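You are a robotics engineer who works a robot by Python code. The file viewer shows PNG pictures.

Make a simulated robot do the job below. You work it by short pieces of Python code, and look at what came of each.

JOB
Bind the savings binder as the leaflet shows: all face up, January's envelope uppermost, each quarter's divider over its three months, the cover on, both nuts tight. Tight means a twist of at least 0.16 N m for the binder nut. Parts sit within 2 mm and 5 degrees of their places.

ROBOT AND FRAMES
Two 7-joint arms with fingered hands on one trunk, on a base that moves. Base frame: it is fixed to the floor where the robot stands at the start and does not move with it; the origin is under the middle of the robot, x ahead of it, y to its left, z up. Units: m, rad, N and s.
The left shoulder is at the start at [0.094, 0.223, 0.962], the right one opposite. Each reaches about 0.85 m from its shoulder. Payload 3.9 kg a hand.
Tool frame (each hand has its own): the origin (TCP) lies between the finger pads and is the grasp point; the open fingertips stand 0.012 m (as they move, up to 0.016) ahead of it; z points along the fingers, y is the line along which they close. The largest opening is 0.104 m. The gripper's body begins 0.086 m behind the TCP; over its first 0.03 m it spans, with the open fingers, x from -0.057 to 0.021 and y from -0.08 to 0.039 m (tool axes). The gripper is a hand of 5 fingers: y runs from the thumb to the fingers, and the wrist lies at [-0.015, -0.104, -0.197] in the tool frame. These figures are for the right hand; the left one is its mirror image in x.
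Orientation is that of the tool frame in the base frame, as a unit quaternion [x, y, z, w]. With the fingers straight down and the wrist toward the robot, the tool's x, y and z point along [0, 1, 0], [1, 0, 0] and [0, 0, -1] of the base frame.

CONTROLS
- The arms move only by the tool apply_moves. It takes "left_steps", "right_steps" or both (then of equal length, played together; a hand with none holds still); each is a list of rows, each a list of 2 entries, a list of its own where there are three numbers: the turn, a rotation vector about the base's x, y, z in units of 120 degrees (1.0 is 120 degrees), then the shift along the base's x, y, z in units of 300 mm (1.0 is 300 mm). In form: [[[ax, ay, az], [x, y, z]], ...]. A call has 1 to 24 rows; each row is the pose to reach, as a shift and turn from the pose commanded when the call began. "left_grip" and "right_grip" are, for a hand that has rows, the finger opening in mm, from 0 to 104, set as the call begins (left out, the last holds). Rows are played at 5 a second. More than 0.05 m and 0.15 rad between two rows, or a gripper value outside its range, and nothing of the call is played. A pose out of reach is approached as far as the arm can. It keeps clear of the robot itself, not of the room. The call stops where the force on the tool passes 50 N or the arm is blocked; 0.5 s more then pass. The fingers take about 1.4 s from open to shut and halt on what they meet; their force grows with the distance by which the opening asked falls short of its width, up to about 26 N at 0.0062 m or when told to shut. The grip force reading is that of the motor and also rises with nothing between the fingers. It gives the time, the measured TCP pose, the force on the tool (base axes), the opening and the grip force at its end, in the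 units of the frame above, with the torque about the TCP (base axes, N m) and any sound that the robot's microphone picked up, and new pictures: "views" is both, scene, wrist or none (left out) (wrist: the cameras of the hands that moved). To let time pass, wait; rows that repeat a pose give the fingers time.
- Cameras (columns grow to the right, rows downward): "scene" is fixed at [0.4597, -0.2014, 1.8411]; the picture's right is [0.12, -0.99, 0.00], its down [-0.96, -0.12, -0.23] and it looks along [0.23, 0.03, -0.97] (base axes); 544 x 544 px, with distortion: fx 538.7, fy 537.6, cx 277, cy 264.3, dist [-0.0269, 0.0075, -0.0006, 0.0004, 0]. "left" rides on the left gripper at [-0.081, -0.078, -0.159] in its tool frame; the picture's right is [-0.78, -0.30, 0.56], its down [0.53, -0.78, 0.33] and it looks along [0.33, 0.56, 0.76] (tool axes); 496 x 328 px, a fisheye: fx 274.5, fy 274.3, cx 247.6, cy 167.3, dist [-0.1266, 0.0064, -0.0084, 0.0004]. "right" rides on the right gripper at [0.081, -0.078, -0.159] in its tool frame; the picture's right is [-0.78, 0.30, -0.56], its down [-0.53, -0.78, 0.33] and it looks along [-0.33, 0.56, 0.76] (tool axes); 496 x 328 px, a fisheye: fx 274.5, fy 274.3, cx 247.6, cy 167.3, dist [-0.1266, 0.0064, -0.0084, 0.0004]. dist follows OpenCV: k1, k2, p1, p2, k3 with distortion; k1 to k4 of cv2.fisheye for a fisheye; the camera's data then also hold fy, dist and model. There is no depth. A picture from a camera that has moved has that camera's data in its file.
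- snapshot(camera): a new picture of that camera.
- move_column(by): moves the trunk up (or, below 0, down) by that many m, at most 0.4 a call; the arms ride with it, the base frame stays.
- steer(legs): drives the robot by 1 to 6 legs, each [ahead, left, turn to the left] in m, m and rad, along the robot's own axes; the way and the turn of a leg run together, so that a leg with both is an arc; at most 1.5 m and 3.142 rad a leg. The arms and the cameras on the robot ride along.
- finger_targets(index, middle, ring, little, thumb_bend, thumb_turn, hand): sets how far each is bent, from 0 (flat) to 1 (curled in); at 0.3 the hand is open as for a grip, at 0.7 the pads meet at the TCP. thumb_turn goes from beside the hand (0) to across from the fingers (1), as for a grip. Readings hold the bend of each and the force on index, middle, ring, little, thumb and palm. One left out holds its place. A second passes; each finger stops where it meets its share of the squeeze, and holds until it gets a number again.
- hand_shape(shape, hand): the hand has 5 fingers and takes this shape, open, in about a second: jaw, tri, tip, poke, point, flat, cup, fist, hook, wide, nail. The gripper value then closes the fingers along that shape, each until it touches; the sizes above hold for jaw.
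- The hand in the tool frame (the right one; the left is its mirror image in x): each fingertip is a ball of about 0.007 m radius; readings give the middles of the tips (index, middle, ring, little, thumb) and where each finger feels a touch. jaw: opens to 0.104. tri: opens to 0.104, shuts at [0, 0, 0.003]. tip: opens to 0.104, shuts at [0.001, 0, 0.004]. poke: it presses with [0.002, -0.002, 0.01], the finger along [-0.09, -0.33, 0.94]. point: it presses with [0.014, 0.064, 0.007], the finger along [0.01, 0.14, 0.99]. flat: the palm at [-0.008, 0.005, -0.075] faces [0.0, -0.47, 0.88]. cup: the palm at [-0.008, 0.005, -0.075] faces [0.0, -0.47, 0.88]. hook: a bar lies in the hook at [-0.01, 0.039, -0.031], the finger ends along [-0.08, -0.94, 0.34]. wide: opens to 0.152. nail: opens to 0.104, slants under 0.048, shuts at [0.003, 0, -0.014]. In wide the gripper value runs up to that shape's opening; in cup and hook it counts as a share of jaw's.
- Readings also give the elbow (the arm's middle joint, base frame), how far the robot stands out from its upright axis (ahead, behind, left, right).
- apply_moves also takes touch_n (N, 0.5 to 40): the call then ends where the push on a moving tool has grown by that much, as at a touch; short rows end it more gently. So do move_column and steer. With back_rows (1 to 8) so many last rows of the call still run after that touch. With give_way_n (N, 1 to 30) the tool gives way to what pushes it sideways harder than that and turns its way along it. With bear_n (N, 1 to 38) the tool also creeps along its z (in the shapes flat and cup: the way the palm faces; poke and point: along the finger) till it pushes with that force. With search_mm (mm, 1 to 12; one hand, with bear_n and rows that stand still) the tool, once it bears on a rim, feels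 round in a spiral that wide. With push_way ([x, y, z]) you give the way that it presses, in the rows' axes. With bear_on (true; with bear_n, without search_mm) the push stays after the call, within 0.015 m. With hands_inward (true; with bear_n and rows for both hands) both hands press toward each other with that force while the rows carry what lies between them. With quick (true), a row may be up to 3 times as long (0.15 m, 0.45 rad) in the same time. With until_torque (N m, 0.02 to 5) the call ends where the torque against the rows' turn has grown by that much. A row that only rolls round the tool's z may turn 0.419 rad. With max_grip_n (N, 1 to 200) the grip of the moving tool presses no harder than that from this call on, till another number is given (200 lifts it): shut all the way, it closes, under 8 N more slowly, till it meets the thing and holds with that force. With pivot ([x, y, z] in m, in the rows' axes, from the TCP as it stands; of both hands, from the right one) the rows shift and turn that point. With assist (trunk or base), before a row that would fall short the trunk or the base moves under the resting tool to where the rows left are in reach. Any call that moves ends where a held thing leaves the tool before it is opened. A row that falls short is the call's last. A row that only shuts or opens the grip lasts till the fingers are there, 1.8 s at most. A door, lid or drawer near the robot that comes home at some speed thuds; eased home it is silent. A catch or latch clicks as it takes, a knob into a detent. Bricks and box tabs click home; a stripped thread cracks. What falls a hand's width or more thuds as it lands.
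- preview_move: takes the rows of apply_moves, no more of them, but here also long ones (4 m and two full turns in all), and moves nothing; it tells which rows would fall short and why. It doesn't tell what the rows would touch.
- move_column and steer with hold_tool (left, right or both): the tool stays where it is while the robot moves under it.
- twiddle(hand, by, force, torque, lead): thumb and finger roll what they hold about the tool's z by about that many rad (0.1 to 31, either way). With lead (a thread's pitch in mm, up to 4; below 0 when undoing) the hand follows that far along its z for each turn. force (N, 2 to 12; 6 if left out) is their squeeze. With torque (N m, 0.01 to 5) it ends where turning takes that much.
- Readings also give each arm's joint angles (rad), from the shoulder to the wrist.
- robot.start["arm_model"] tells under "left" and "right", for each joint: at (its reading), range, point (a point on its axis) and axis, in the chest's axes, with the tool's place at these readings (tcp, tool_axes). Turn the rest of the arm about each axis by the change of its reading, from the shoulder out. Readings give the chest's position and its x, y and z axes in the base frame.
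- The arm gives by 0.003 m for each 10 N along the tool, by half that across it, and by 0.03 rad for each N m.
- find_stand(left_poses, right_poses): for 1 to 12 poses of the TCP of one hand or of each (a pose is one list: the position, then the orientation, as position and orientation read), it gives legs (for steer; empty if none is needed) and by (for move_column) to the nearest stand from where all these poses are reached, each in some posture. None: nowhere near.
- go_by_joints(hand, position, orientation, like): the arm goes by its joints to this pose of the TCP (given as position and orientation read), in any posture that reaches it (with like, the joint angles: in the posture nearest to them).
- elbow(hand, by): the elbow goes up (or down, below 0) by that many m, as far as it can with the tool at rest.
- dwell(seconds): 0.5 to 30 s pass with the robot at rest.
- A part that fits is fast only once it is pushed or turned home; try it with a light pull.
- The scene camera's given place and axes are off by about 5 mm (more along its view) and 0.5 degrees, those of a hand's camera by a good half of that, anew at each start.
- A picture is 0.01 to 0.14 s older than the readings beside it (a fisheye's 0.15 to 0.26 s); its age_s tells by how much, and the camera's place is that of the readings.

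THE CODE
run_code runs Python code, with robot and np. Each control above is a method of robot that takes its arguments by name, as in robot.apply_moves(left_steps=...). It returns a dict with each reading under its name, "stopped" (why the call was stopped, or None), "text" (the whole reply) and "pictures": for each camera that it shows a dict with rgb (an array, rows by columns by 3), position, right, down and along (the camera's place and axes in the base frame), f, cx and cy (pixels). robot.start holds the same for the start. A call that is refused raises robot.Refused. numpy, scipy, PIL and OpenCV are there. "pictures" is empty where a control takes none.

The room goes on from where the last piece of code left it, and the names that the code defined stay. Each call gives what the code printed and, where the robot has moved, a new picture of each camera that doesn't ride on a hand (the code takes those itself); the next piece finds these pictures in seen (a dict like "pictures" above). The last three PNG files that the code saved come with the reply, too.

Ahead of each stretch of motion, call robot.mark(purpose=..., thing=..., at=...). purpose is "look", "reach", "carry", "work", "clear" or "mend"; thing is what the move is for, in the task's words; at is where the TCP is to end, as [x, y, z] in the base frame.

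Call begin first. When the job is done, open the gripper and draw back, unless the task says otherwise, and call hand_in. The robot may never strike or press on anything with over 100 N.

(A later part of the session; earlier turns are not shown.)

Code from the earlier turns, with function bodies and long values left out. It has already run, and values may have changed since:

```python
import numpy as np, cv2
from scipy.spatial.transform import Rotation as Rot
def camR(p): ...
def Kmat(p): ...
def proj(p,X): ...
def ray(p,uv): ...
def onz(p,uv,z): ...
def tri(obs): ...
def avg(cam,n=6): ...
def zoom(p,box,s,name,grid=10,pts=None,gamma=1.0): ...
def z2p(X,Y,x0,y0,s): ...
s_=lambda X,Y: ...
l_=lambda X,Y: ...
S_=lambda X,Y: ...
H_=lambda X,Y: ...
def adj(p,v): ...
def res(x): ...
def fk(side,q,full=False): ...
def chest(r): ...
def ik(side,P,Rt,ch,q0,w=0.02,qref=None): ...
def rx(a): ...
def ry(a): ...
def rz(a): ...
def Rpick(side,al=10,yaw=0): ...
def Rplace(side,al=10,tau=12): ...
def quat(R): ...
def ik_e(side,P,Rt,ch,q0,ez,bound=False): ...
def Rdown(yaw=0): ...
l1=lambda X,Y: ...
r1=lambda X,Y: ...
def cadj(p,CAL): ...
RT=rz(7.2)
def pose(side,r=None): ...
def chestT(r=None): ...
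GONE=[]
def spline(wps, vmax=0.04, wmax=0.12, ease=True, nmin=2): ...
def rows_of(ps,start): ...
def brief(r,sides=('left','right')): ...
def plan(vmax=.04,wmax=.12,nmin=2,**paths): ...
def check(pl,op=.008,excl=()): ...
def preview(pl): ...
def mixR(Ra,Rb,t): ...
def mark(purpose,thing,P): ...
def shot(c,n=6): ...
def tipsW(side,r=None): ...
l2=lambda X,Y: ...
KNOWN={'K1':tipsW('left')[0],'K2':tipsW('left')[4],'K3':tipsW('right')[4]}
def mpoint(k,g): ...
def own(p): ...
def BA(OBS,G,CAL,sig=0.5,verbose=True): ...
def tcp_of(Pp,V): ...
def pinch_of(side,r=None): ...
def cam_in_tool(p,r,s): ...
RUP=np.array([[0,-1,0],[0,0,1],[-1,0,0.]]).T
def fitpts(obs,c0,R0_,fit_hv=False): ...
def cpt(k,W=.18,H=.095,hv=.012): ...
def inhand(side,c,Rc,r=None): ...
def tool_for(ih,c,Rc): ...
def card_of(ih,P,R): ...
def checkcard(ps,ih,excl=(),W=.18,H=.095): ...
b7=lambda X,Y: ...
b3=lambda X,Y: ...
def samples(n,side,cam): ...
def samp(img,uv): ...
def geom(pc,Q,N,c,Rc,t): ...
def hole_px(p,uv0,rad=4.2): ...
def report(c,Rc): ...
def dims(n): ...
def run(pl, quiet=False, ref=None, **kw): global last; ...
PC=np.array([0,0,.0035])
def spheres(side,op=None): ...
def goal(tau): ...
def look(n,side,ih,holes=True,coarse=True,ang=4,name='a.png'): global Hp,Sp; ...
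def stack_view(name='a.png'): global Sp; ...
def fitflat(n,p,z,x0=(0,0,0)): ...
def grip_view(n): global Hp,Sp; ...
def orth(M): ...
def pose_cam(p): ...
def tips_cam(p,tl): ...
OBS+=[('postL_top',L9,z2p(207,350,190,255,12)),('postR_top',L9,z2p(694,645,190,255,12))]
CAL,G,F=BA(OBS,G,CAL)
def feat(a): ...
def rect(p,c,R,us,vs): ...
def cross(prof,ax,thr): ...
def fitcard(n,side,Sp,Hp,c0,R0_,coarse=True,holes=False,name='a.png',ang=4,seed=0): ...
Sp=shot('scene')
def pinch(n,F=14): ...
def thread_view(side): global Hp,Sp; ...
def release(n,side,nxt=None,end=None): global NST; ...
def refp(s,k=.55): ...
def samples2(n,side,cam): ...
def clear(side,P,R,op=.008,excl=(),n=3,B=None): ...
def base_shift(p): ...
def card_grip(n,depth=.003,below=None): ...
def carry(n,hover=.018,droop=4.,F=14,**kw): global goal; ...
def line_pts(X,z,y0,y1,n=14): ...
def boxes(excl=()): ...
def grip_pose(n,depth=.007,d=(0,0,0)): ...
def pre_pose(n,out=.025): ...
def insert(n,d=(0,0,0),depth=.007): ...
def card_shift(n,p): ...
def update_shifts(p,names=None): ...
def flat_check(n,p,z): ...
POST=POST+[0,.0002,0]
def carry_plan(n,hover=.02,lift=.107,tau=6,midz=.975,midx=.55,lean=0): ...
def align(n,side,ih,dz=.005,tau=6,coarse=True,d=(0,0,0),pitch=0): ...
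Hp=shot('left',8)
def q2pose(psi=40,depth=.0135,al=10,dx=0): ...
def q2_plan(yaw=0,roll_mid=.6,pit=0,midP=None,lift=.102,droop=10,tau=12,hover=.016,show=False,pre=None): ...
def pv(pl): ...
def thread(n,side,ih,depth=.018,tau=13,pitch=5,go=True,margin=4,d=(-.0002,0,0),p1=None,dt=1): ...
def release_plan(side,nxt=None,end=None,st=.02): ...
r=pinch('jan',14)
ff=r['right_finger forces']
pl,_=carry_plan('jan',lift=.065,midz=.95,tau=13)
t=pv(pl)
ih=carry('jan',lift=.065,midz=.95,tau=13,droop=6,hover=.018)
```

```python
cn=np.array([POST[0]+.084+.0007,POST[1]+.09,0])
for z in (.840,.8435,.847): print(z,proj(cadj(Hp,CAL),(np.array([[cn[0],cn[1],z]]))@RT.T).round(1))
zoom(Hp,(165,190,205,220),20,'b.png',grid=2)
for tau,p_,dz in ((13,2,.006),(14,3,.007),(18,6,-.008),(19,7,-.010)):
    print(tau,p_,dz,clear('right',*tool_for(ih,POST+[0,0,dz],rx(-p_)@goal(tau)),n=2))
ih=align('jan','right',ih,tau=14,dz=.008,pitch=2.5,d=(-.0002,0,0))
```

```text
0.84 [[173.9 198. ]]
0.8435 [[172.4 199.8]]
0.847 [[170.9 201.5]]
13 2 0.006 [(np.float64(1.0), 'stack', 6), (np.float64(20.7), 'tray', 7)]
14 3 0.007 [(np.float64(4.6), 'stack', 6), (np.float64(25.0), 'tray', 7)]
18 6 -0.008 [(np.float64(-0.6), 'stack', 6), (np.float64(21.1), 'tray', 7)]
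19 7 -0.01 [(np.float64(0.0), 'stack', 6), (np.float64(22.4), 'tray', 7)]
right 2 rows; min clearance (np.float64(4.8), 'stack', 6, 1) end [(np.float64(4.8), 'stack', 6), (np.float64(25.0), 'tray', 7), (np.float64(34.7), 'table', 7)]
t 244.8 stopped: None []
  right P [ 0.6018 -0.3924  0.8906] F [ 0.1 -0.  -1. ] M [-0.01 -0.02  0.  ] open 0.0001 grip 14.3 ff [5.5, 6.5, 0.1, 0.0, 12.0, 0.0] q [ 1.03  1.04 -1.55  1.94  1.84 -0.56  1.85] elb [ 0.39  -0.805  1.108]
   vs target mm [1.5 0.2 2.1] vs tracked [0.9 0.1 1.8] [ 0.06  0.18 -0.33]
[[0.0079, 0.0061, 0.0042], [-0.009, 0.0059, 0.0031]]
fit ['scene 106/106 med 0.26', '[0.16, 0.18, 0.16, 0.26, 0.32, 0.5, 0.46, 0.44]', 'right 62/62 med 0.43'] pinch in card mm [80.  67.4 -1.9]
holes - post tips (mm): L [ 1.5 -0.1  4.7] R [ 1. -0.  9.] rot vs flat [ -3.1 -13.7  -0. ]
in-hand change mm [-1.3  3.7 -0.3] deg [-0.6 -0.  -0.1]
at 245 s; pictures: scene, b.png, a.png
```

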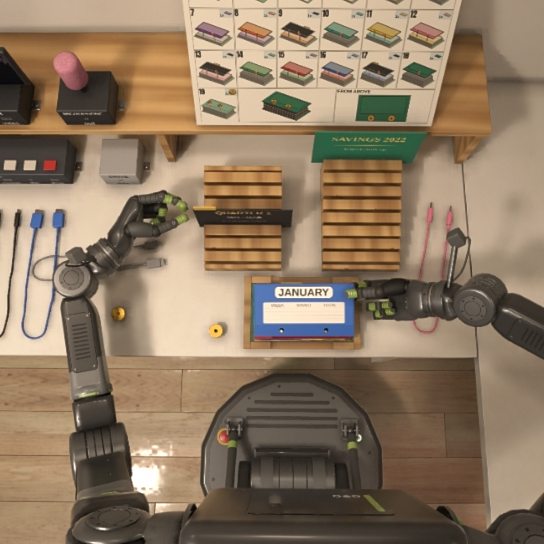

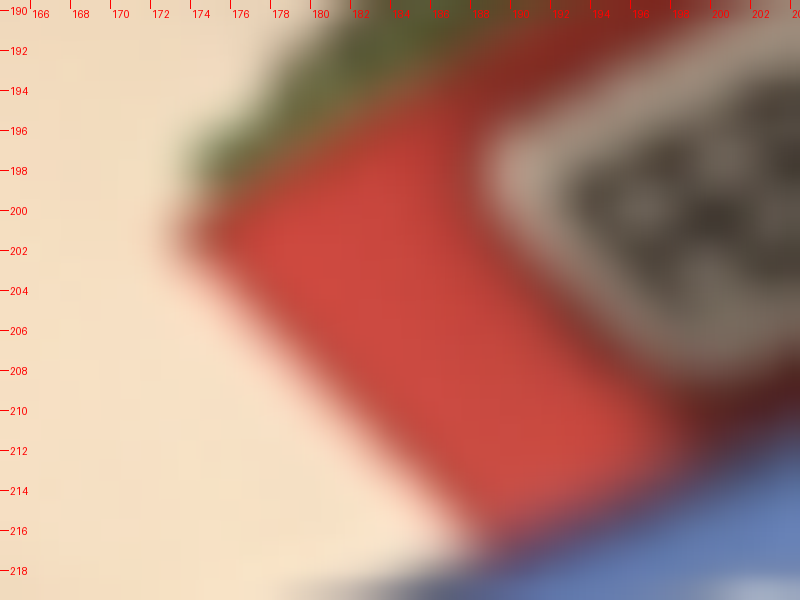

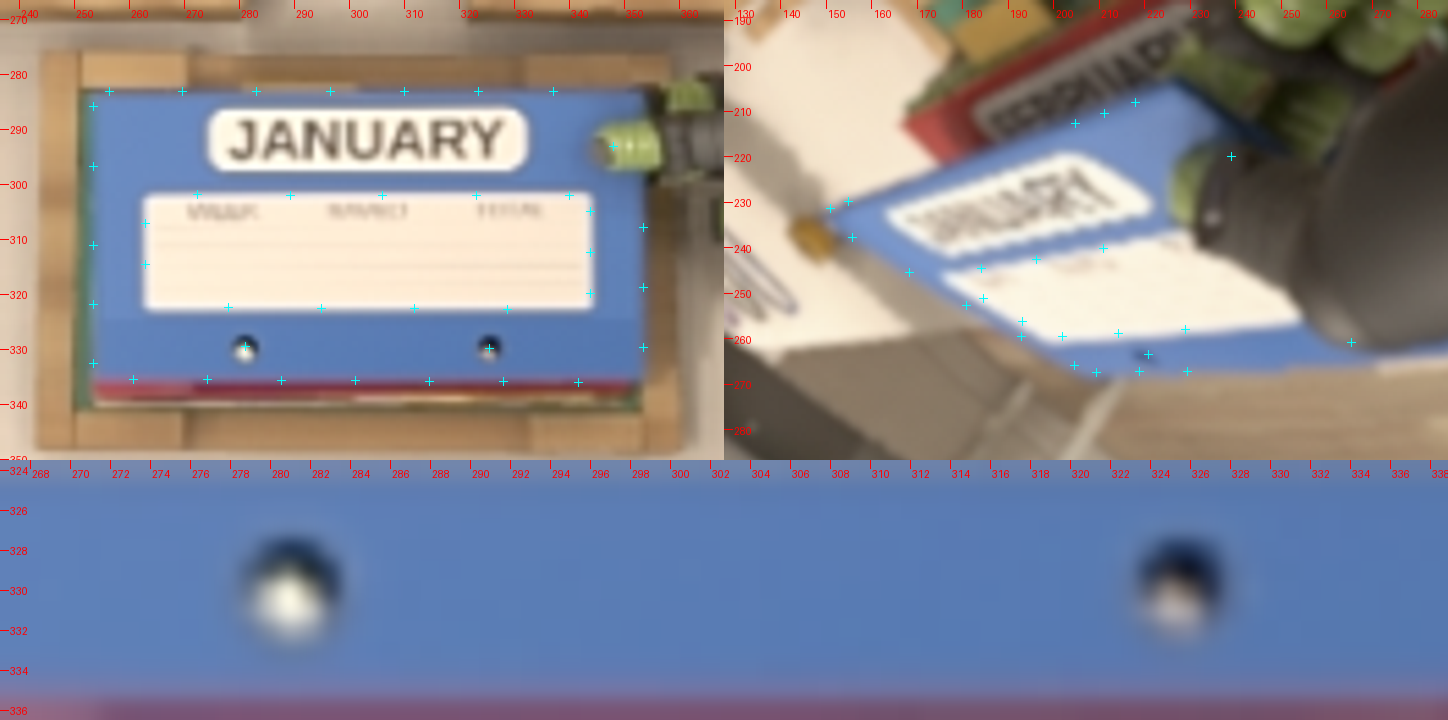

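```python
_b6=boxes;STZ=.8445
def boxes(excl=()):
    B=_b6(excl);B['stack']=((.523,-.399,.805),(.62,-.218,STZ));return B
thread('jan','right',ih,depth=.010,tau=19.5,pitch=6.5,margin=2.5,p1=4.2,dt=2.5)
```

```text
right 5 rows; min clearance (np.float64(5.0), 'stack', 6, 2) end [(np.float64(5.4), 'stack', 6), (np.float64(24.2), 'tray', 7), (np.float64(34.0), 'table', 7)]
depth 0.01 [[-0.2, -0.0, 6.4], [-0.2, -0.0, 0.7], [-0.2, 0.0, -4.0], [-0.4, 0.0, -7.4], [-0.2, 0.0, -10.0]]
t 246.3 stopped: None []
  right P [ 0.5991 -0.3901  0.8835] F [ 0.1 -1.3  0.5] M [-0.02  0.05 -0.05] open 0.0002 grip 13.8 ff [7.2, 5.5, 0.1, 0.0, 13.2, 0.0] q [ 1.08  1.04 -1.62  1.98  1.63 -0.49  1.96] elb [ 0.392 -0.803  1.115]
   vs target mm [-0.1 -0.2 -1.8] vs tracked [ 0.8 -0.1 -0. ] [-0.05 -0.17 -0.21]
[[0.0091, 0.0069, 0.0047], [-0.009, 0.0059, 0.0031]]
at 246 s; pictures: scene, a.png
```

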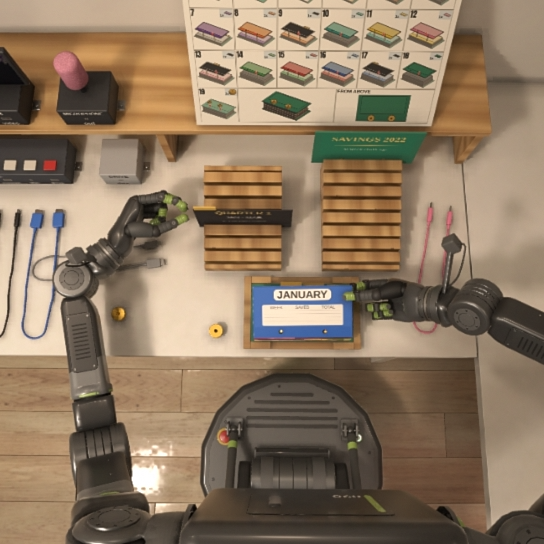

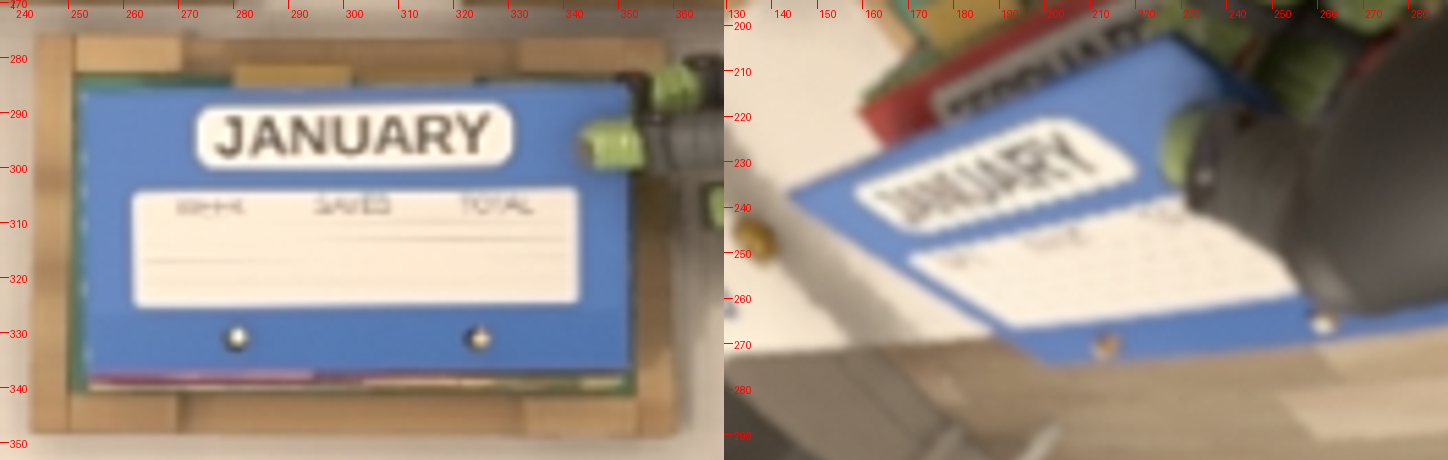

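```python
ih2=look('jan','right',ih,coarse=True,ang=6)
zoom(Hp,(195,250,285,290),14,'b.png',gamma=.8)
```

```text
fit ['scene 106/106 med 0.30', '[0.13, 0.63, 0.12, 0.21, 0.57, 0.03, 0.48, 0.32]', 'right 62/62 med 0.44'] pinch in card mm [79.4 67.3 -2.3]
holes - post tips (mm): L [-0.7  1.8 -4.9] R [-0.8  1.9 -1.2] rot vs flat [ -2.6 -18.6   0.4]
in-hand change mm [ 3.1 -9.1  0.8] deg [3.8 1.5 1. ]
at 246 s; pictures: a.png, b.png
```

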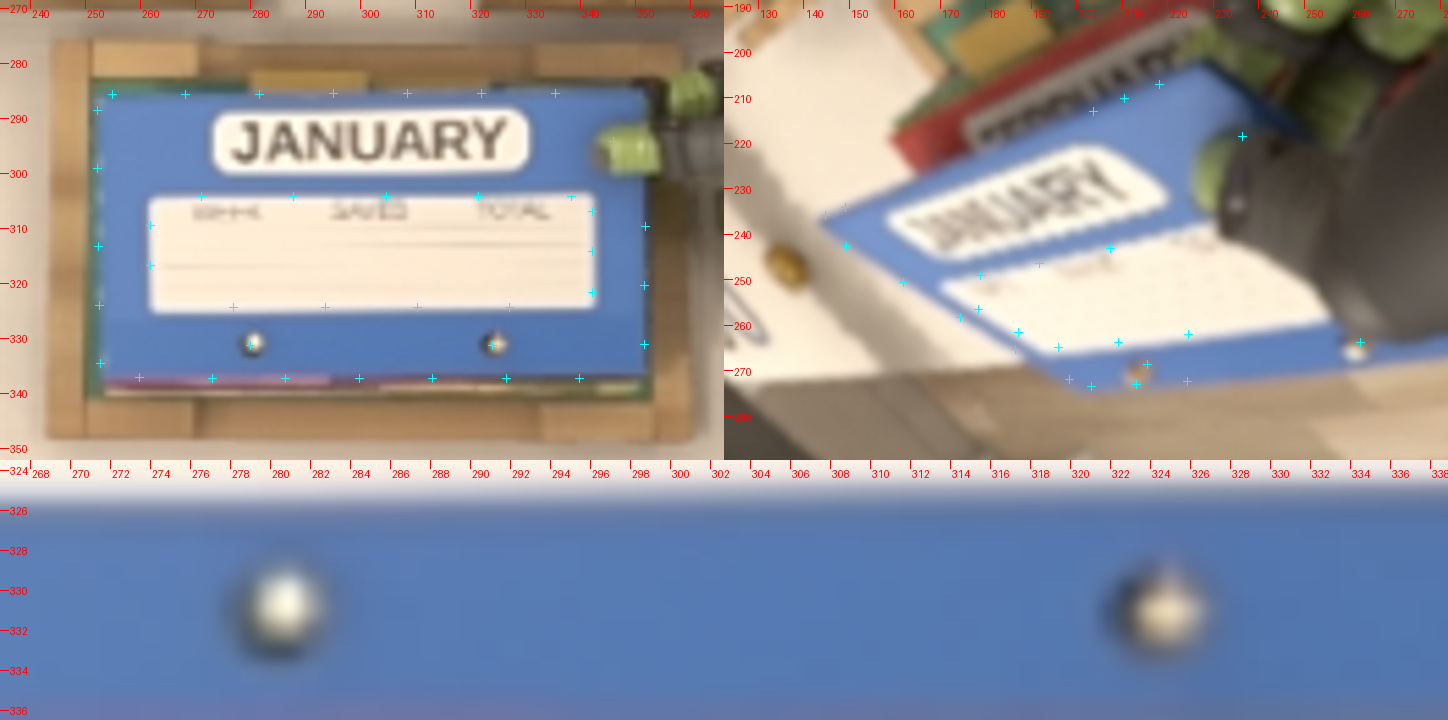

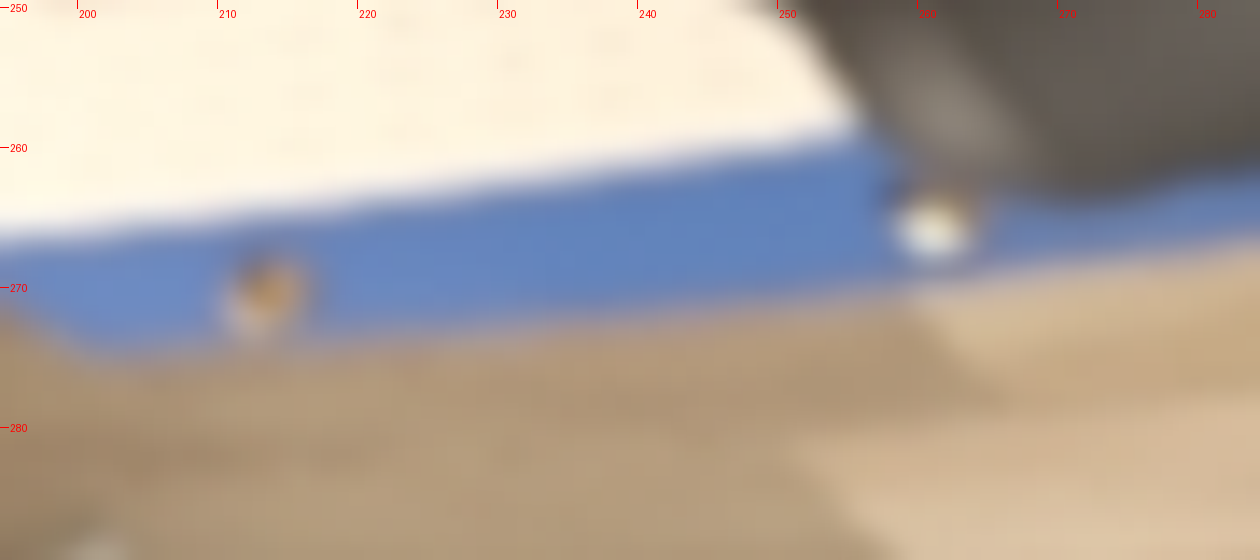

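```python
P,R=pose('right')
pvt=P+R@PC;D=ry(1.5)
r=run({'right':[(P+[0,-.001,0],R),(pvt+D@(P-pvt)+[.0004,-.0018,-.0005],D@R)]})
ih3=look('jan','right',ih,coarse=True,ang=6)
zoom(Hp,(195,245,285,285),14,'b.png',gamma=.8)
```

```text
t 247.7 stopped: None []
  right P [ 0.5994 -0.391   0.8817] F [-0.3  0.5  0.6] M [ 0.01 -0.   -0.02] open 0.0002 grip 14.0 ff [6.1, 6.4, 0.1, 0.0, 12.3, 0.0] q [ 1.08  1.04 -1.61  1.97  1.68 -0.52  1.94] elb [ 0.394 -0.802  1.112]
   vs target mm [-0.1  0.9 -1.3] vs tracked [ 0.7  0.8 -1.3] [-0.05  0.   -0.02]
fit ['scene 106/106 med 0.26', '[0.12, 0.35, 0.1, 0.15, 0.91, 0.08, 0.49, 0.34]', 'right 62/62 med 0.66'] pinch in card mm [82.2 65.7 -3. ]
holes - post tips (mm): L [-0.1 -0.1 -9. ] R [ 0.1  0.  -4.7] rot vs flat [ -3.  -20.7   0.7]
in-hand change mm [ 2.9 -4.9  0.6] deg [ 3.   1.6 -2.7]
at 248 s; pictures: scene, a.png, b.png
```

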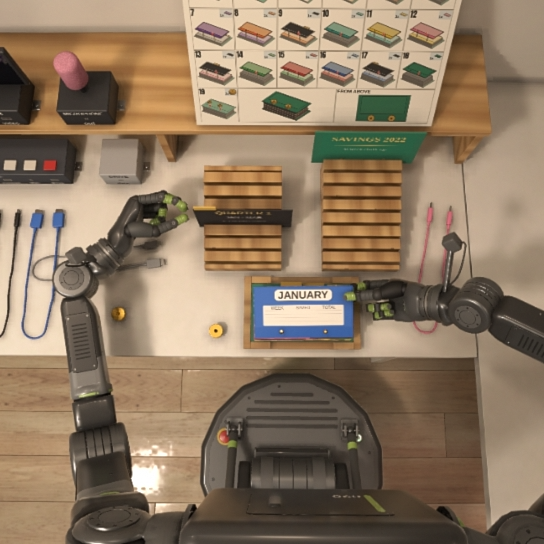

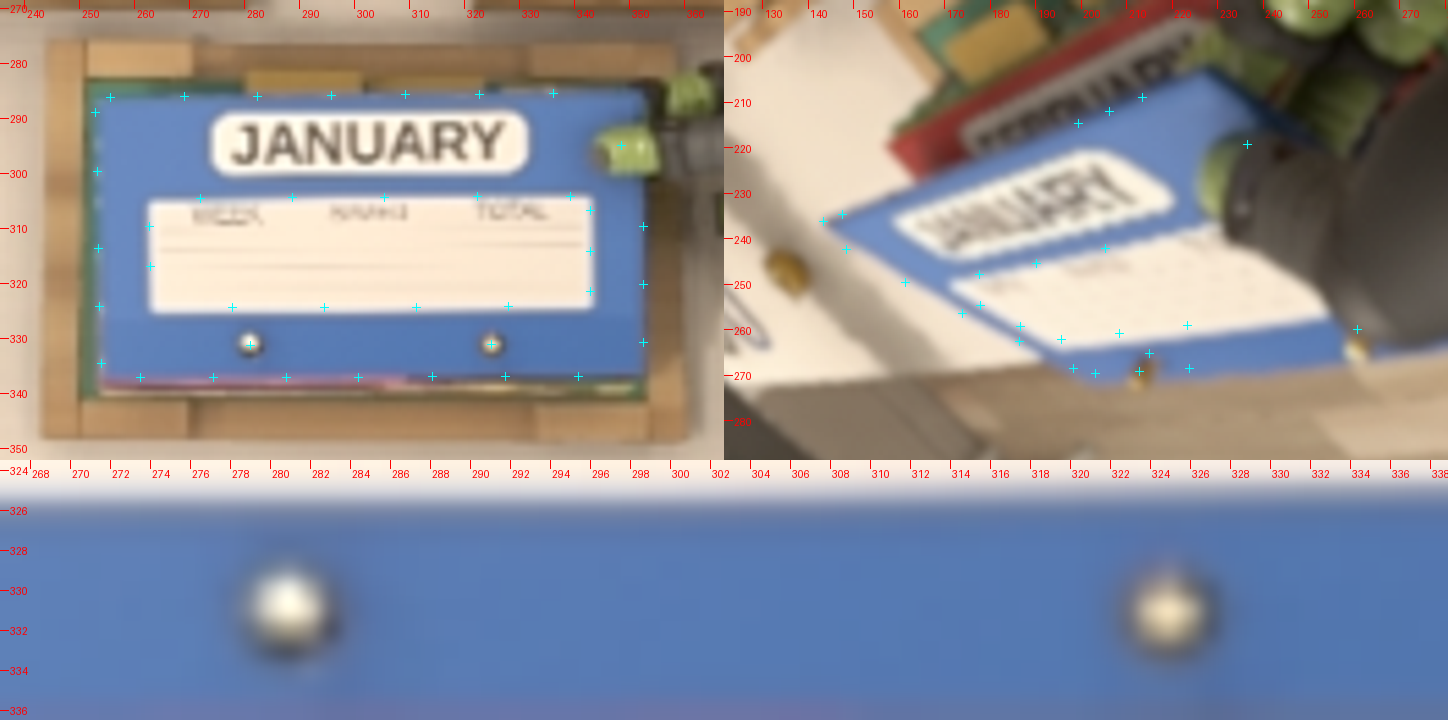

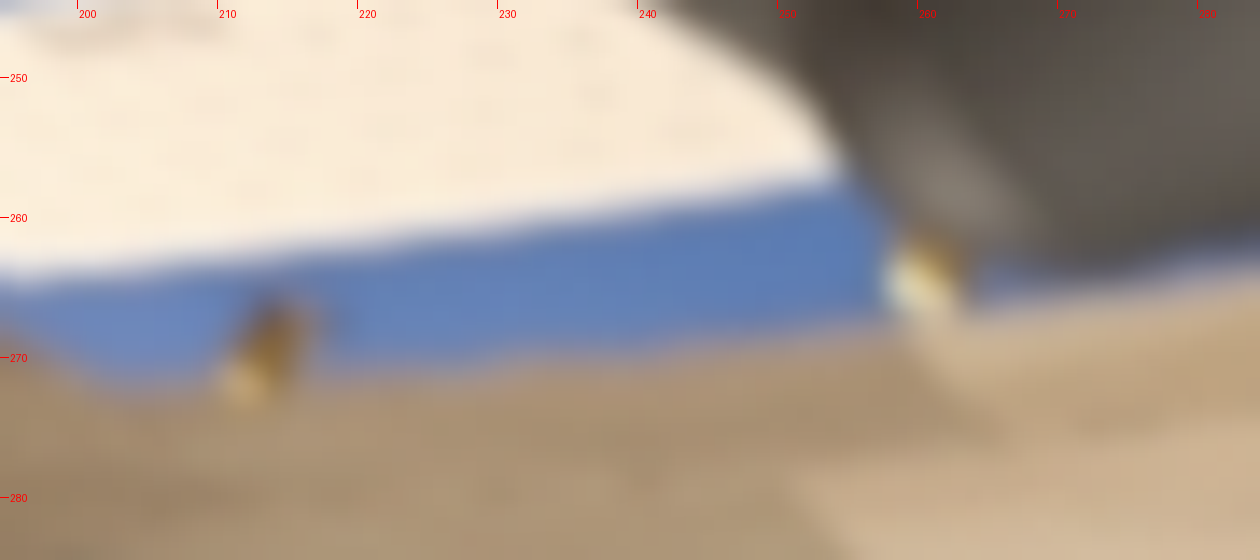

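```python
Sp=shot('scene',8)
zoom(Sp,(395,95,465,175),12,'a.png',grid=5)
pc=cadj(Sp,CAL)
for nm,uv,z in (('cov_tr',(426.6,131.5),.9824),('cov_tl',(314.5,130.6),.9824),('leaf_br',(430.5,125.5),.957),('shelf_top',(445,131.6),.957),('shelf_bot',(445,135.6),.942)):
    print(nm,(RT.T@np.ravel(onz(pc,uv,z))).round(4))
print([k for k in KNOWN][:80] if 'KNOWN' in globals() else '')
print(list(OBS.keys()) if isinstance(OBS,dict) else type(OBS))
```

```text
cov_tr [ 0.8732 -0.5223  0.9824]
cov_tl [ 0.8732 -0.3251  0.9824]
leaf_br [ 0.8985 -0.5379  0.957 ]
shelf_top [ 0.8866 -0.5635  0.957 ]
shelf_bot [ 0.8863 -0.5681  0.942 ]
['K1', 'K2', 'K3', 'K4', 'K5', 'K6', 'K7', 'K8', 'K9', 'K10', 'K11', 'K12', 'K13', 'K14', 'K15']
<class 'list'>
at 248 s; pictures: a.png
```

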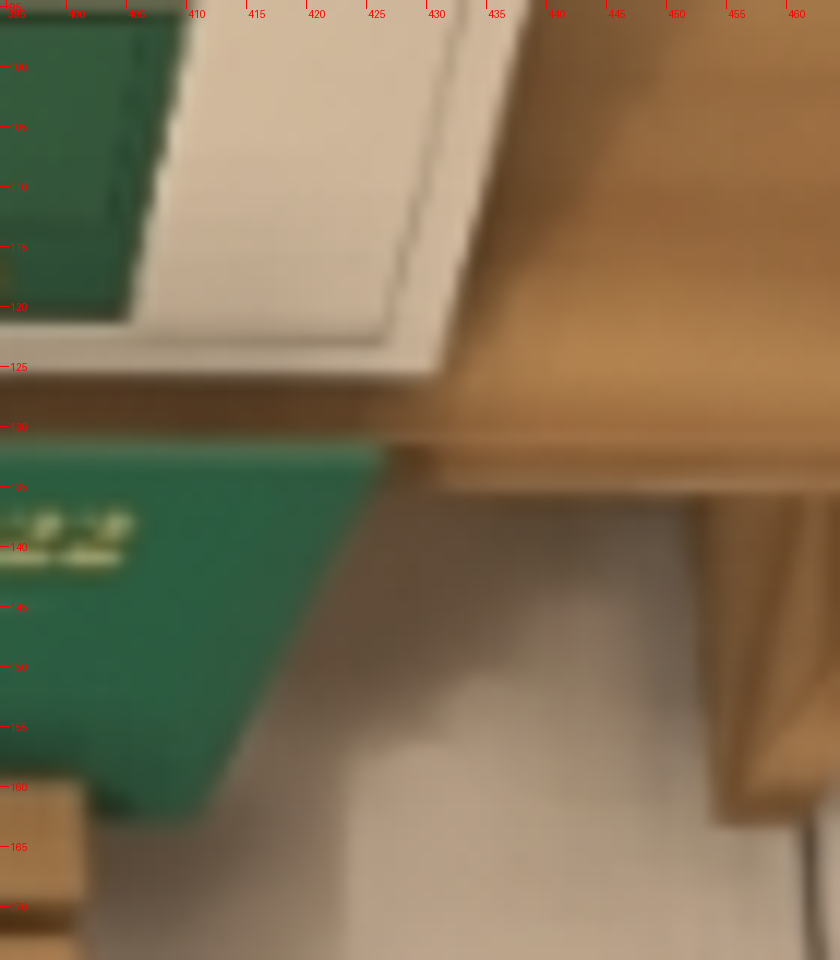

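```python
def onY(pc,uv,Y):
    o=RT.T@pc['position'];d=RT.T@np.ravel(ray(pc,uv)) if np.size(ray(pc,uv))==3 else RT.T@np.ravel(ray(pc,uv)[1]);return o+d*(Y-o[1])/d[1]
for uv in ((431.2,125.7),(438.4,95),(454,25)): print(uv,onY(pc,uv,-.539).round(4))
LB=np.array([.8965,.9585]);LA=np.radians(58)
def leafd(C):
    # distance to the leaning leaflet (half space limited in Y and at its foot)
    dn=-(C[:,0]-LB[0])*np.sin(LA)+(C[:,2]-LB[1])*np.cos(LA); da=(C[:,0]-LB[0])*np.cos(LA)+(C[:,2]-LB[1])*np.sin(LA)
    return np.sqrt(np.maximum(dn,0)**2+np.maximum(0,-.539-C[:,1])**2+np.maximum(0,-da)**2)+np.minimum(dn,0)*(C[:,1]>-.539)*(da>0)
def shelfd(C): return np.linalg.norm(np.maximum(0,np.maximum(np.array([.886,-.65,.942])-C,C-np.array([1.1,.9,.957]))),axis=1)
def cl2(P,R):
    S=spheres('right');C=S[:,:3]@R.T+P;a=leafd(C)-S[:,3];b=shelfd(C)-S[:,3]
    return round(a.min()*1000,1),int(a.argmin()),round(b.min()*1000,1),int(b.argmin())
def cov_pose(al,psi,dm=.006,di=.007,X=None):
    # dm: middle finger inside the side edge; di: index below the top edge
    a=np.radians(al);R=Rpick('right',al)@rx(-psi)
    z=.9824-di-.0088*np.cos(a); y=-.5215+dm+.0088*np.sin(a)
    x=(.8720-(.9824-z)*.058) if X is None else X
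    fo=np.array([0,.0085,.0038])   # finger pair's middle in the tool frame when shut
    P=np.array([0,y,z])-(R@fo)*[0,1,1];P[0]=x-(R@PC)[0]
    return P,R
q0=[0.47,0.7,-0.51,1.22,2.45,-0.66,-0.21]
for al in (25,35,45):
  for psi in (7.5,15,22):
    P,R=cov_pose(al,psi);P2,_=cov_pose(al,psi,X=.8655)
    q,e,_=ik('right',P,R,chestT(),q0)
    print(al,psi,P.round(4),'lean',cl2(P,R),'upright',cl2(P2,R),q.round(2),round(e,3))
```

```text
(431.2, 125.7) [ 0.8978 -0.539   0.9576]
(438.4, 95) [ 0.9289 -0.539   1.0094]
(454, 25) [ 0.9933 -0.539   1.1093]
25 7.5 [ 0.8707 -0.5142  0.9685] lean (np.float64(-5.2), 6, np.float64(-9.0), 18) upright (np.float64(-0.4), 6, np.float64(-4.8), 19) [ 0.9   0.7  -0.83  1.11  2.06 -0.6   0.11] 0.0
25 15 [ 0.8702 -0.5131  0.968 ] lean (np.float64(-3.0), 6, np.float64(-2.2), 5) upright (np.float64(1.8), 6, np.float64(0.2), 6) [ 0.88  0.77 -0.93  1.25  2.03 -0.35  0.22] 0.001
25 22 [ 0.8698 -0.5121  0.9676] lean (np.float64(-0.7), 6, np.float64(-1.8), 5) upright (np.float64(4.1), 6, np.float64(0.9), 6) [ 0.65  0.66 -0.58  1.36  1.42 -0.37  0.59] 0.002
35 7.5 [ 0.8707 -0.5126  0.9697] lean (np.float64(-3.3), 6, np.float64(-5.1), 17) upright (np.float64(0.8), 7, np.float64(0.6), 17) [ 0.96  0.73 -0.89  1.19  1.78 -0.6   0.32] 0.001
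35 15 [ 0.8703 -0.5117  0.969 ] lean (np.float64(-1.0), 6, np.float64(-1.2), 5) upright (np.float64(3.8), 6, np.float64(3.6), 5) [ 0.81  0.71 -0.72  1.32  1.45 -0.51  0.54] 0.001
35 22 [ 0.8699 -0.5107  0.9684] lean (np.float64(1.5), 6, np.float64(-0.9), 5) upright (np.float64(6.3), 6, np.float64(4.0), 5) [ 0.61  0.55 -0.37  1.42  1.07 -0.59  0.63] 0.001
45 7.5 [ 0.8708 -0.5112  0.9711] lean (np.float64(-2.4), 7, np.float64(0.0), 5) upright (np.float64(2.3), 7, np.float64(4.2), 5) [ 0.96  0.71 -0.82  1.26  1.43 -0.71  0.5 ] 0.001
45 15 [ 0.8703 -0.5103  0.9702] lean (np.float64(1.1), 6, np.float64(0.3), 5) upright (np.float64(6.0), 6, np.float64(4.5), 5) [ 0.78  0.65 -0.59  1.38  1.12 -0.69  0.63] 0.001
45 22 [ 0.8699 -0.5095  0.9694] lean (np.float64(3.7), 6, np.float64(0.7), 5) upright (np.float64(8.5), 6, np.float64(4.9), 5) [ 0.62  0.51 -0.34  1.47  0.86 -0.72  0.64] 0.001
at 248 s; pictures: none, as the robot has not moved
```

```python
def dims(n): return (.195,.1125,.0135,.003) if n=='cov' else (.18,.095,.011,.0025)
W,H,hv,t=dims('cov')
STZ=.8485
for al in (35,45,55):
    P,R=cov_pose(al,7.5,X=.8655)
    ihc=inhand('right',np.array([.8655-.0015,-.4235,.9824-H+hv]),RUP)
    print('pinch in card',(RUP.T@(P+R@PC-np.array([.864,-.4235,.9824-H+hv]))*1000).round(1))
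    for droop in (5,12,18):
        p=P+R@PC;ax=R[:,0]
        c,Rc=card_of(ihc,P,R);D=Rot.from_rotvec(-ax*np.radians(droop)).as_matrix()
        ih_=inhand('right',p+D@(c-p),D@Rc,r={'right_position':RT@P,'right_orientation':Rot.from_matrix(RT@R).as_quat()})
        Pe,Re=tool_for(ih_,POST+[0,0,-.008],rx(-3)@goal(12))
        q,e,pts=ik('right',Pe,Re,chestT(),[1.0,1.04,-1.55,1.94,1.84,-0.56,1.85])
        print(al,droop,(D@Rc)[:,0].round(2),Pe.round(3),Re[:,2].round(2),clear('right',Pe,Re,excl=('q1','cov'),n=2),q.round(2),round(e,3),'wrist',(Pe+Re@[-.015,-.104,-.197]).round(3))
STZ=.8445
```

```text
pinch in card [86.3 84.3 -1.5]
35 5 [-0.1  -0.87  0.48] [ 0.478 -0.263  1.114] [-0.09  1.    0.02] [(np.float64(207.6), 'stack', 29), (np.float64(240.1), 'tray', 29)] [ 1.44  0.76 -1.49  2.09  2.65 -0.95  2.94] 0.0 wrist [ 0.577 -0.454  1.175]
35 12 [-0.21 -0.86  0.47] [ 0.478 -0.263  1.114] [0.02 1.   0.09] [(np.float64(197.6), 'stack', 29), (np.float64(228.9), 'tray', 29)] [ 1.38  0.82 -1.48  2.17  2.64 -0.82  2.92] 0.0 wrist [ 0.556 -0.466  1.162]
35 18 [-0.32 -0.84  0.45] [ 0.477 -0.263  1.114] [0.11 0.98 0.14] [(np.float64(188.8), 'stack', 29), (np.float64(219.2), 'tray', 29)] [ 1.33  0.87 -1.48  2.24  2.63 -0.69  2.89] 0.0 wrist [ 0.537 -0.475  1.151]
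pinch in card [85.2 85.2 -1.5]
45 5 [-0.1  -0.78  0.62] [ 0.478 -0.263  1.114] [-0.09  1.    0.02] [(np.float64(207.6), 'stack', 29), (np.float64(240.1), 'tray', 29)] [ 1.44  0.76 -1.49  2.09  2.65 -0.95  2.94] 0.0 wrist [ 0.577 -0.454  1.175]
45 12 [-0.21 -0.76  0.61] [ 0.478 -0.263  1.114] [0.02 1.   0.09] [(np.float64(197.6), 'stack', 29), (np.float64(228.9), 'tray', 29)] [ 1.38  0.82 -1.48  2.17  2.64 -0.82  2.92] 0.0 wrist [ 0.556 -0.466  1.162]
45 18 [-0.32 -0.74  0.59] [ 0.477 -0.263  1.114] [0.11 0.98 0.14] [(np.float64(188.8), 'stack', 29), (np.float64(219.2), 'tray', 29)] [ 1.33  0.87 -1.48  2.24  2.63 -0.69  2.89] 0.0 wrist [ 0.537 -0.475  1.151]
pinch in card [84.3 86.3 -1.5]
55 5 [-0.1  -0.66  0.75] [ 0.478 -0.263  1.114] [-0.09  1.    0.02] [(np.float64(207.6), 'stack', 29), (np.float64(240.1), 'tray', 29)] [ 1.44  0.76 -1.49  2.09  2.65 -0.95  2.94] 0.0 wrist [ 0.577 -0.454  1.175]
55 12 [-0.21 -0.65  0.73] [ 0.478 -0.263  1.114] [0.02 1.   0.09] [(np.float64(197.6), 'stack', 29), (np.float64(228.9), 'tray', 29)] [ 1.38  0.82 -1.48  2.17  2.64 -0.82  2.92] 0.0 wrist [ 0.556 -0.466  1.162]
55 18 [-0.32 -0.63  0.71] [ 0.477 -0.263  1.114] [0.11 0.98 0.14] [(np.float64(188.8), 'stack', 29), (np.float64(219.2), 'tray', 29)] [ 1.33  0.87 -1.48  2.24  2.63 -0.69  2.89] 0.0 wrist [ 0.537 -0.475  1.151]
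at 248 s; pictures: none, as the robot has not moved
```

```python
def ihof(P,R,c,Rc): return R.T@(c-P),R.T@Rc
STZ=.8485
for al in (35,45,55):
    P,R=cov_pose(al,7.5,X=.8655)
    c=np.array([.864,-.4235,.9824-H+hv]);Rc=RUP
    for droop in (5,12,18):
        p=P+R@PC;ax=R[:,0];D=Rot.from_rotvec(-ax*np.radians(droop)).as_matrix()
        ih_=ihof(P,R,p+D@(c-p),D@Rc)
        Pe,Re=tool_for(ih_,POST+[0,0,-.008],rx(-3)@goal(12))
        q,e,pts=ik('right',Pe,Re,chestT(),[1.0,1.04,-1.55,1.94,1.84,-0.56,1.85])
        print(al,droop,(D@Rc)[:,0].round(2),Pe.round(3),Re[:,2].round(2),clear('right',Pe,Re,excl=('q1','cov'),n=2),q.round(2),round(e,3),'wrist',(Pe+Re@[-.015,-.104,-.197]).round(3),'elb',pts[3].round(2))
STZ=.8445
```

```text
35 5 [-0.07 -1.   -0.  ] [ 0.62  -0.397  0.879] [-0.55  0.81 -0.2 ] [(np.float64(3.9), 'stack', 6), (np.float64(20.8), 'tray', 7)] [ 1.16  0.75 -1.51  1.47  2.04 -1.2   1.39] 0.0 wrist [ 0.692 -0.556  1.018] elb [ 0.46 -0.74  1.1 ]
35 12 [-0.17 -0.99 -0.01] [ 0.62  -0.397  0.879] [-0.58  0.81 -0.08] [(np.float64(0.6), 'stack', 6), (np.float64(15.5), 'tray', 7)] [ 1.1   0.72 -1.45  1.37  2.14 -1.27  1.28] 0.001 wrist [ 0.704 -0.567  0.996] elb [ 0.46 -0.73  1.08]
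35 18 [-0.25 -0.97 -0.02] [ 0.62  -0.397  0.878] [-0.59  0.81  0.02] [(np.float64(-2.1), 'stack', 6), (np.float64(11.6), 'tray', 7)] [ 1.05  0.68 -1.41  1.27  2.21 -1.35  1.19] 0.001 wrist [ 0.714 -0.575  0.976] elb [ 0.47 -0.72  1.07]
45 5 [-0.06 -1.   -0.  ] [ 0.621 -0.395  0.879] [-0.68  0.7  -0.23] [(np.float64(4.3), 'stack', 6), (np.float64(21.2), 'tray', 7)] [ 1.21  0.65 -1.53  1.35  2.04 -1.35  1.27] 0.001 wrist [ 0.72  -0.535  1.023] elb [ 0.49 -0.71  1.1 ]
45 12 [-0.15 -0.99 -0.01] [ 0.621 -0.395  0.879] [-0.71  0.7  -0.11] [(np.float64(0.9), 'stack', 6), (np.float64(16.2), 'tray', 7)] [ 1.15  0.61 -1.48  1.23  2.12 -1.43  1.18] 0.001 wrist [ 0.734 -0.544  1.001] elb [ 0.49 -0.7   1.09]
45 18 [-0.22 -0.98 -0.02] [ 0.621 -0.395  0.879] [-0.72  0.7  -0.  ] [(np.float64(-2.1), 'stack', 6), (np.float64(12.5), 'tray', 7)] [ 1.11  0.56 -1.44  1.11  2.18 -1.52  1.11] 0.001 wrist [ 0.744 -0.551  0.981] elb [ 0.49 -0.69  1.07]
55 5 [-0.05 -1.   -0.  ] [ 0.623 -0.394  0.88 ] [-0.79  0.56 -0.24] [(np.float64(5.7), 'stack', 6), (np.float64(21.9), 'tray', 7)] [ 1.25  0.54 -1.56  1.22  2.02 -1.49  1.15] 0.001 wrist [ 0.745 -0.509  1.027] elb [ 0.51 -0.68  1.11]
55 12 [-0.12 -0.99 -0.01] [ 0.623 -0.394  0.879] [-0.82  0.57 -0.12] [(np.float64(2.2), 'stack', 6), (np.float64(17.1), 'tray', 7)] [ 1.2   0.49 -1.52  1.08  2.09 -1.58  1.07] 0.001 wrist [ 0.76  -0.517  1.005] elb [ 0.51 -0.67  1.09]
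55 18 [-0.18 -0.98 -0.02] [ 0.623 -0.394  0.879] [-0.83  0.56 -0.02] [(np.float64(-0.9), 'stack', 6), (np.float64(13.4), 'tray', 7)] [ 1.16  0.44 -1.48  0.95  2.13 -1.67  1.  ] 0.001 wrist [ 0.771 -0.523  0.985] elb [ 0.51 -0.65  1.08]
at 248 s; pictures: none, as the robot has not moved
```

```python
Pgc,Rgc=cov_pose(45,16,dm=.0065,di=.0065)
apc=np.array([-.002,-np.cos(np.radians(45)),np.sin(np.radians(45))]);apc[0]=0
endc=(Pgc+apc*.032,Rgc);print(endc[0],cl2(*endc))
ST=.024
pl=release_plan('right',None,endc);print([cl2(*p)[::2] for p in pl['right'][-5:]],pv(pl))
release('jan','right',end=endc);STZ=.847
flat_check('jan',Sp,.847)
grip_view('q1')
```

```text
[ 0.87029736 -0.5323311   0.9932311 ] (np.float64(15.7), 6, np.float64(22.6), 5)
[(np.float64(116.2), np.float64(95.3)), (np.float64(88.9), np.float64(73.0)), (np.float64(63.3), np.float64(51.4)), (np.float64(38.7), np.float64(35.6)), (np.float64(15.7), np.float64(22.6))] 17 rows: every row is in reach
right 17 rows; min clearance (np.float64(3.0), 'cov', 20, 16) end [(np.float64(3.0), 'cov', 20), (np.float64(8.1), 'leaf', 5), (np.float64(9.4), 'leaf2', 6)]
every row is in reach
t 252.5 stopped: None []
  right P [ 0.8685 -0.5326  0.9959] F [ 0.5  0.  -1. ] M [ 0.02 -0.01 -0.01] open 0.0067 grip 0.0 ff [0.0, 0.1, 0.1, 0.0, 0.0, 0.0] q [ 1.26  0.93 -1.4   1.44  1.37 -0.32  0.92] elb [ 0.438 -0.779  1.139]
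   vs target mm [-1.8 -0.2  2.7] vs tracked [-1.1  0.6  1.4] [-0.1   0.09 -0.11]
[[0.0086, 0.0109, 0.0042], [-0.0091, 0.0099, 0.0037], [-0.0252, -0.0072, -0.0545], [-0.0362, -0.009, -0.0615], [0.0, -0.0121, 0.0023]]
jan centre off mm [ 0.5 -0.7] yaw -0.59 bloom 0.41
cam in tool [-0.0805 -0.08   -0.1598]
box 153 174
at 252 s; pictures: scene, a.png, b.png
```

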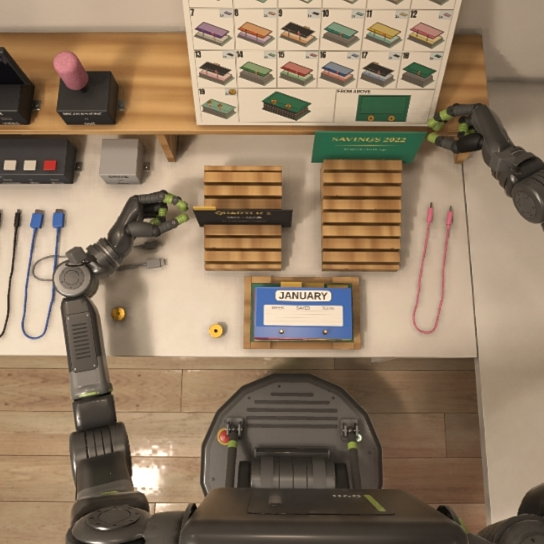

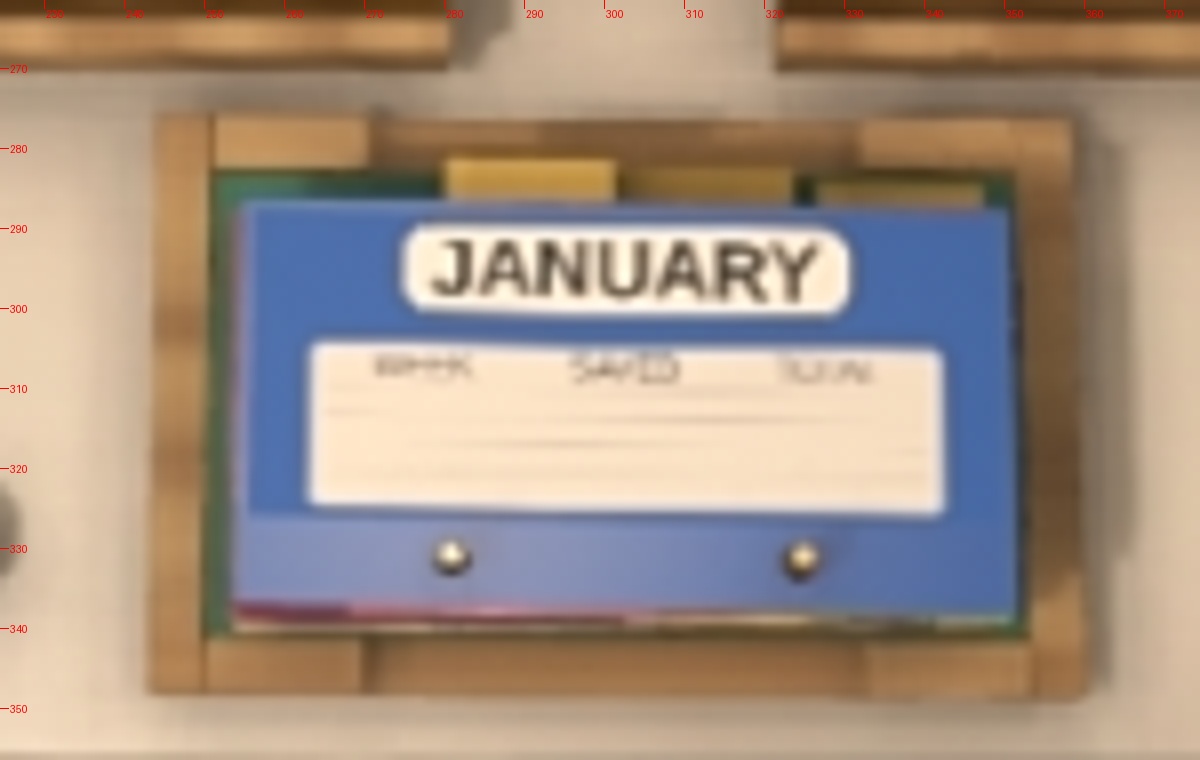

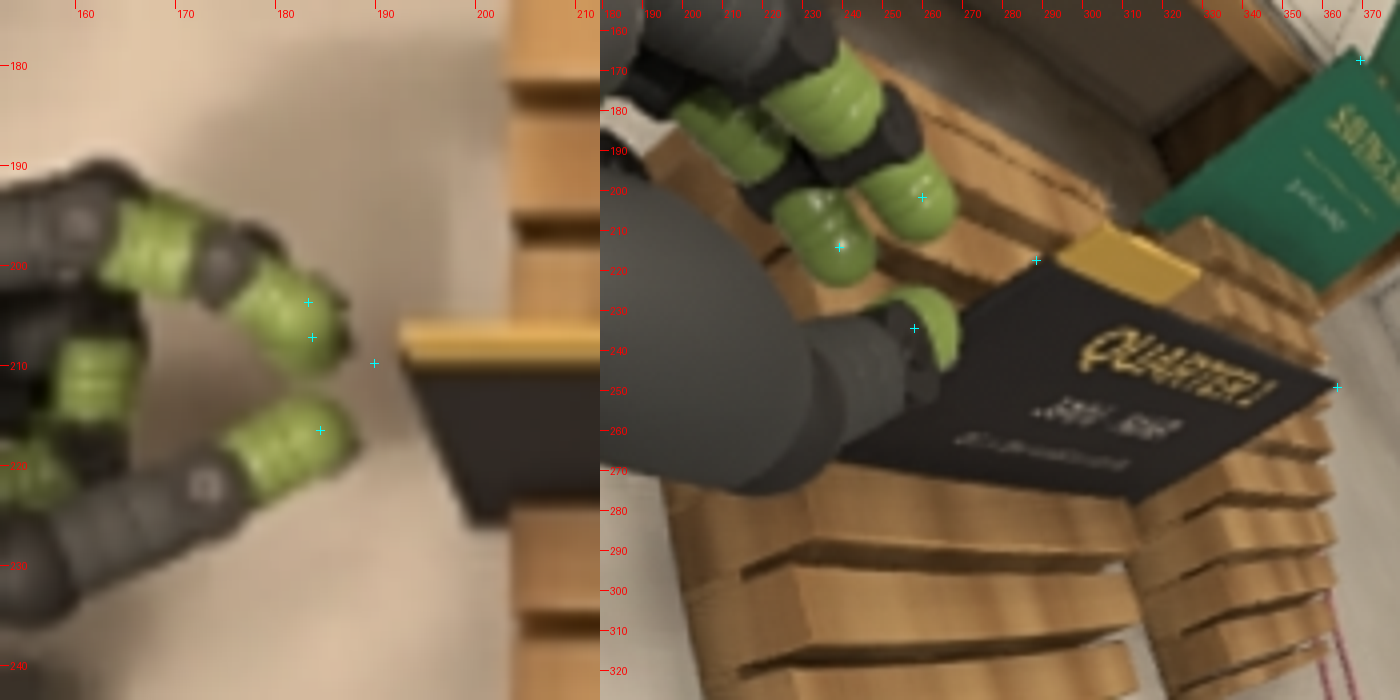

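```python
insert('q1',depth=.0075,d=(-.0008,0,.002));r=pinch('q1',14);grip_view('q1')
pl,_=carry_plan('q1',lift=.06,midz=.955,tau=14);GONE.remove('q1');print(pv(pl))
```

```text
t 254.4 stopped: None []
  left P [ 0.7431 -0.1131  0.9092] F [-0.1 -0.7  1.3] M [ 0.02 -0.03 -0.01] open 0.0083 grip 0.1 ff [0.0, 0.0, 0.0, 0.0, 0.1, 0.0] q [ 0.19  0.31  0.13  1.45  1.72 -0.96  0.09] elb [0.313 0.021 0.905]
   vs target mm [-2.4 -1.2  0.6] vs tracked [-1.7 -1.  -1.9] [ 0.09  0.35 -0.49]
[[-0.0095, 0.0097, 0.0039], [0.009, 0.0097, 0.0034]]
t 255.4 stopped: None []
  left P [ 0.7432 -0.1126  0.9091] F [-0.3  0.5  0. ] M [ 0.01  0.03 -0.02] open 0.0024 grip 14.1 ff [5.8, 5.6, 0.0, 0.1, 11.3, 0.0] q [ 0.19  0.31  0.13  1.44  1.72 -0.96  0.09] elb [0.317 0.021 0.902]
   vs target mm [ 0.2  0.5 -0.1] vs tracked [-1.5 -0.5 -2. ] [ 0.09  0.35 -0.49]
[[-0.0085, 0.0062, 0.0032], [0.0088, 0.0053, 0.0031], [0.0246, -0.0072, -0.0576], [0.0365, -0.0072, -0.0636], [-0.0002, -0.0059, 0.0012]] [[-0.008, 0.0002, 0.0028], [0.009, 0.0018, 0.0025], None, None, [0.0003, -0.0006, 0.0022]] [0.7, 0.7, 0.97, 0.98, 0.69, 1.0]
cam in tool [-0.0805 -0.0784 -0.1597]
box 167 177
left 16 rows; min clearance (np.float64(19.6), 'stack', 6, 15) end [(np.float64(19.6), 'stack', 6), (np.float64(40.1), 'tray', 7), (np.float64(46.8), 'nutA', 19)]
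card clearance [(49, 'table'), (71, 'table'), (84, 'table'), (89, 'table'), (90, 'table'), (76, 'stack'), (63, 'stack'), (54, 'stack'), (51, 'stack'), (53, 'stack'), (56, 'posts'), (46, 'posts'), (44, 'posts'), (42, 'posts'), (35, 'posts'), (19, 'posts')]
16 rows: every row is in reach
at 255 s; pictures: scene, b.png
```

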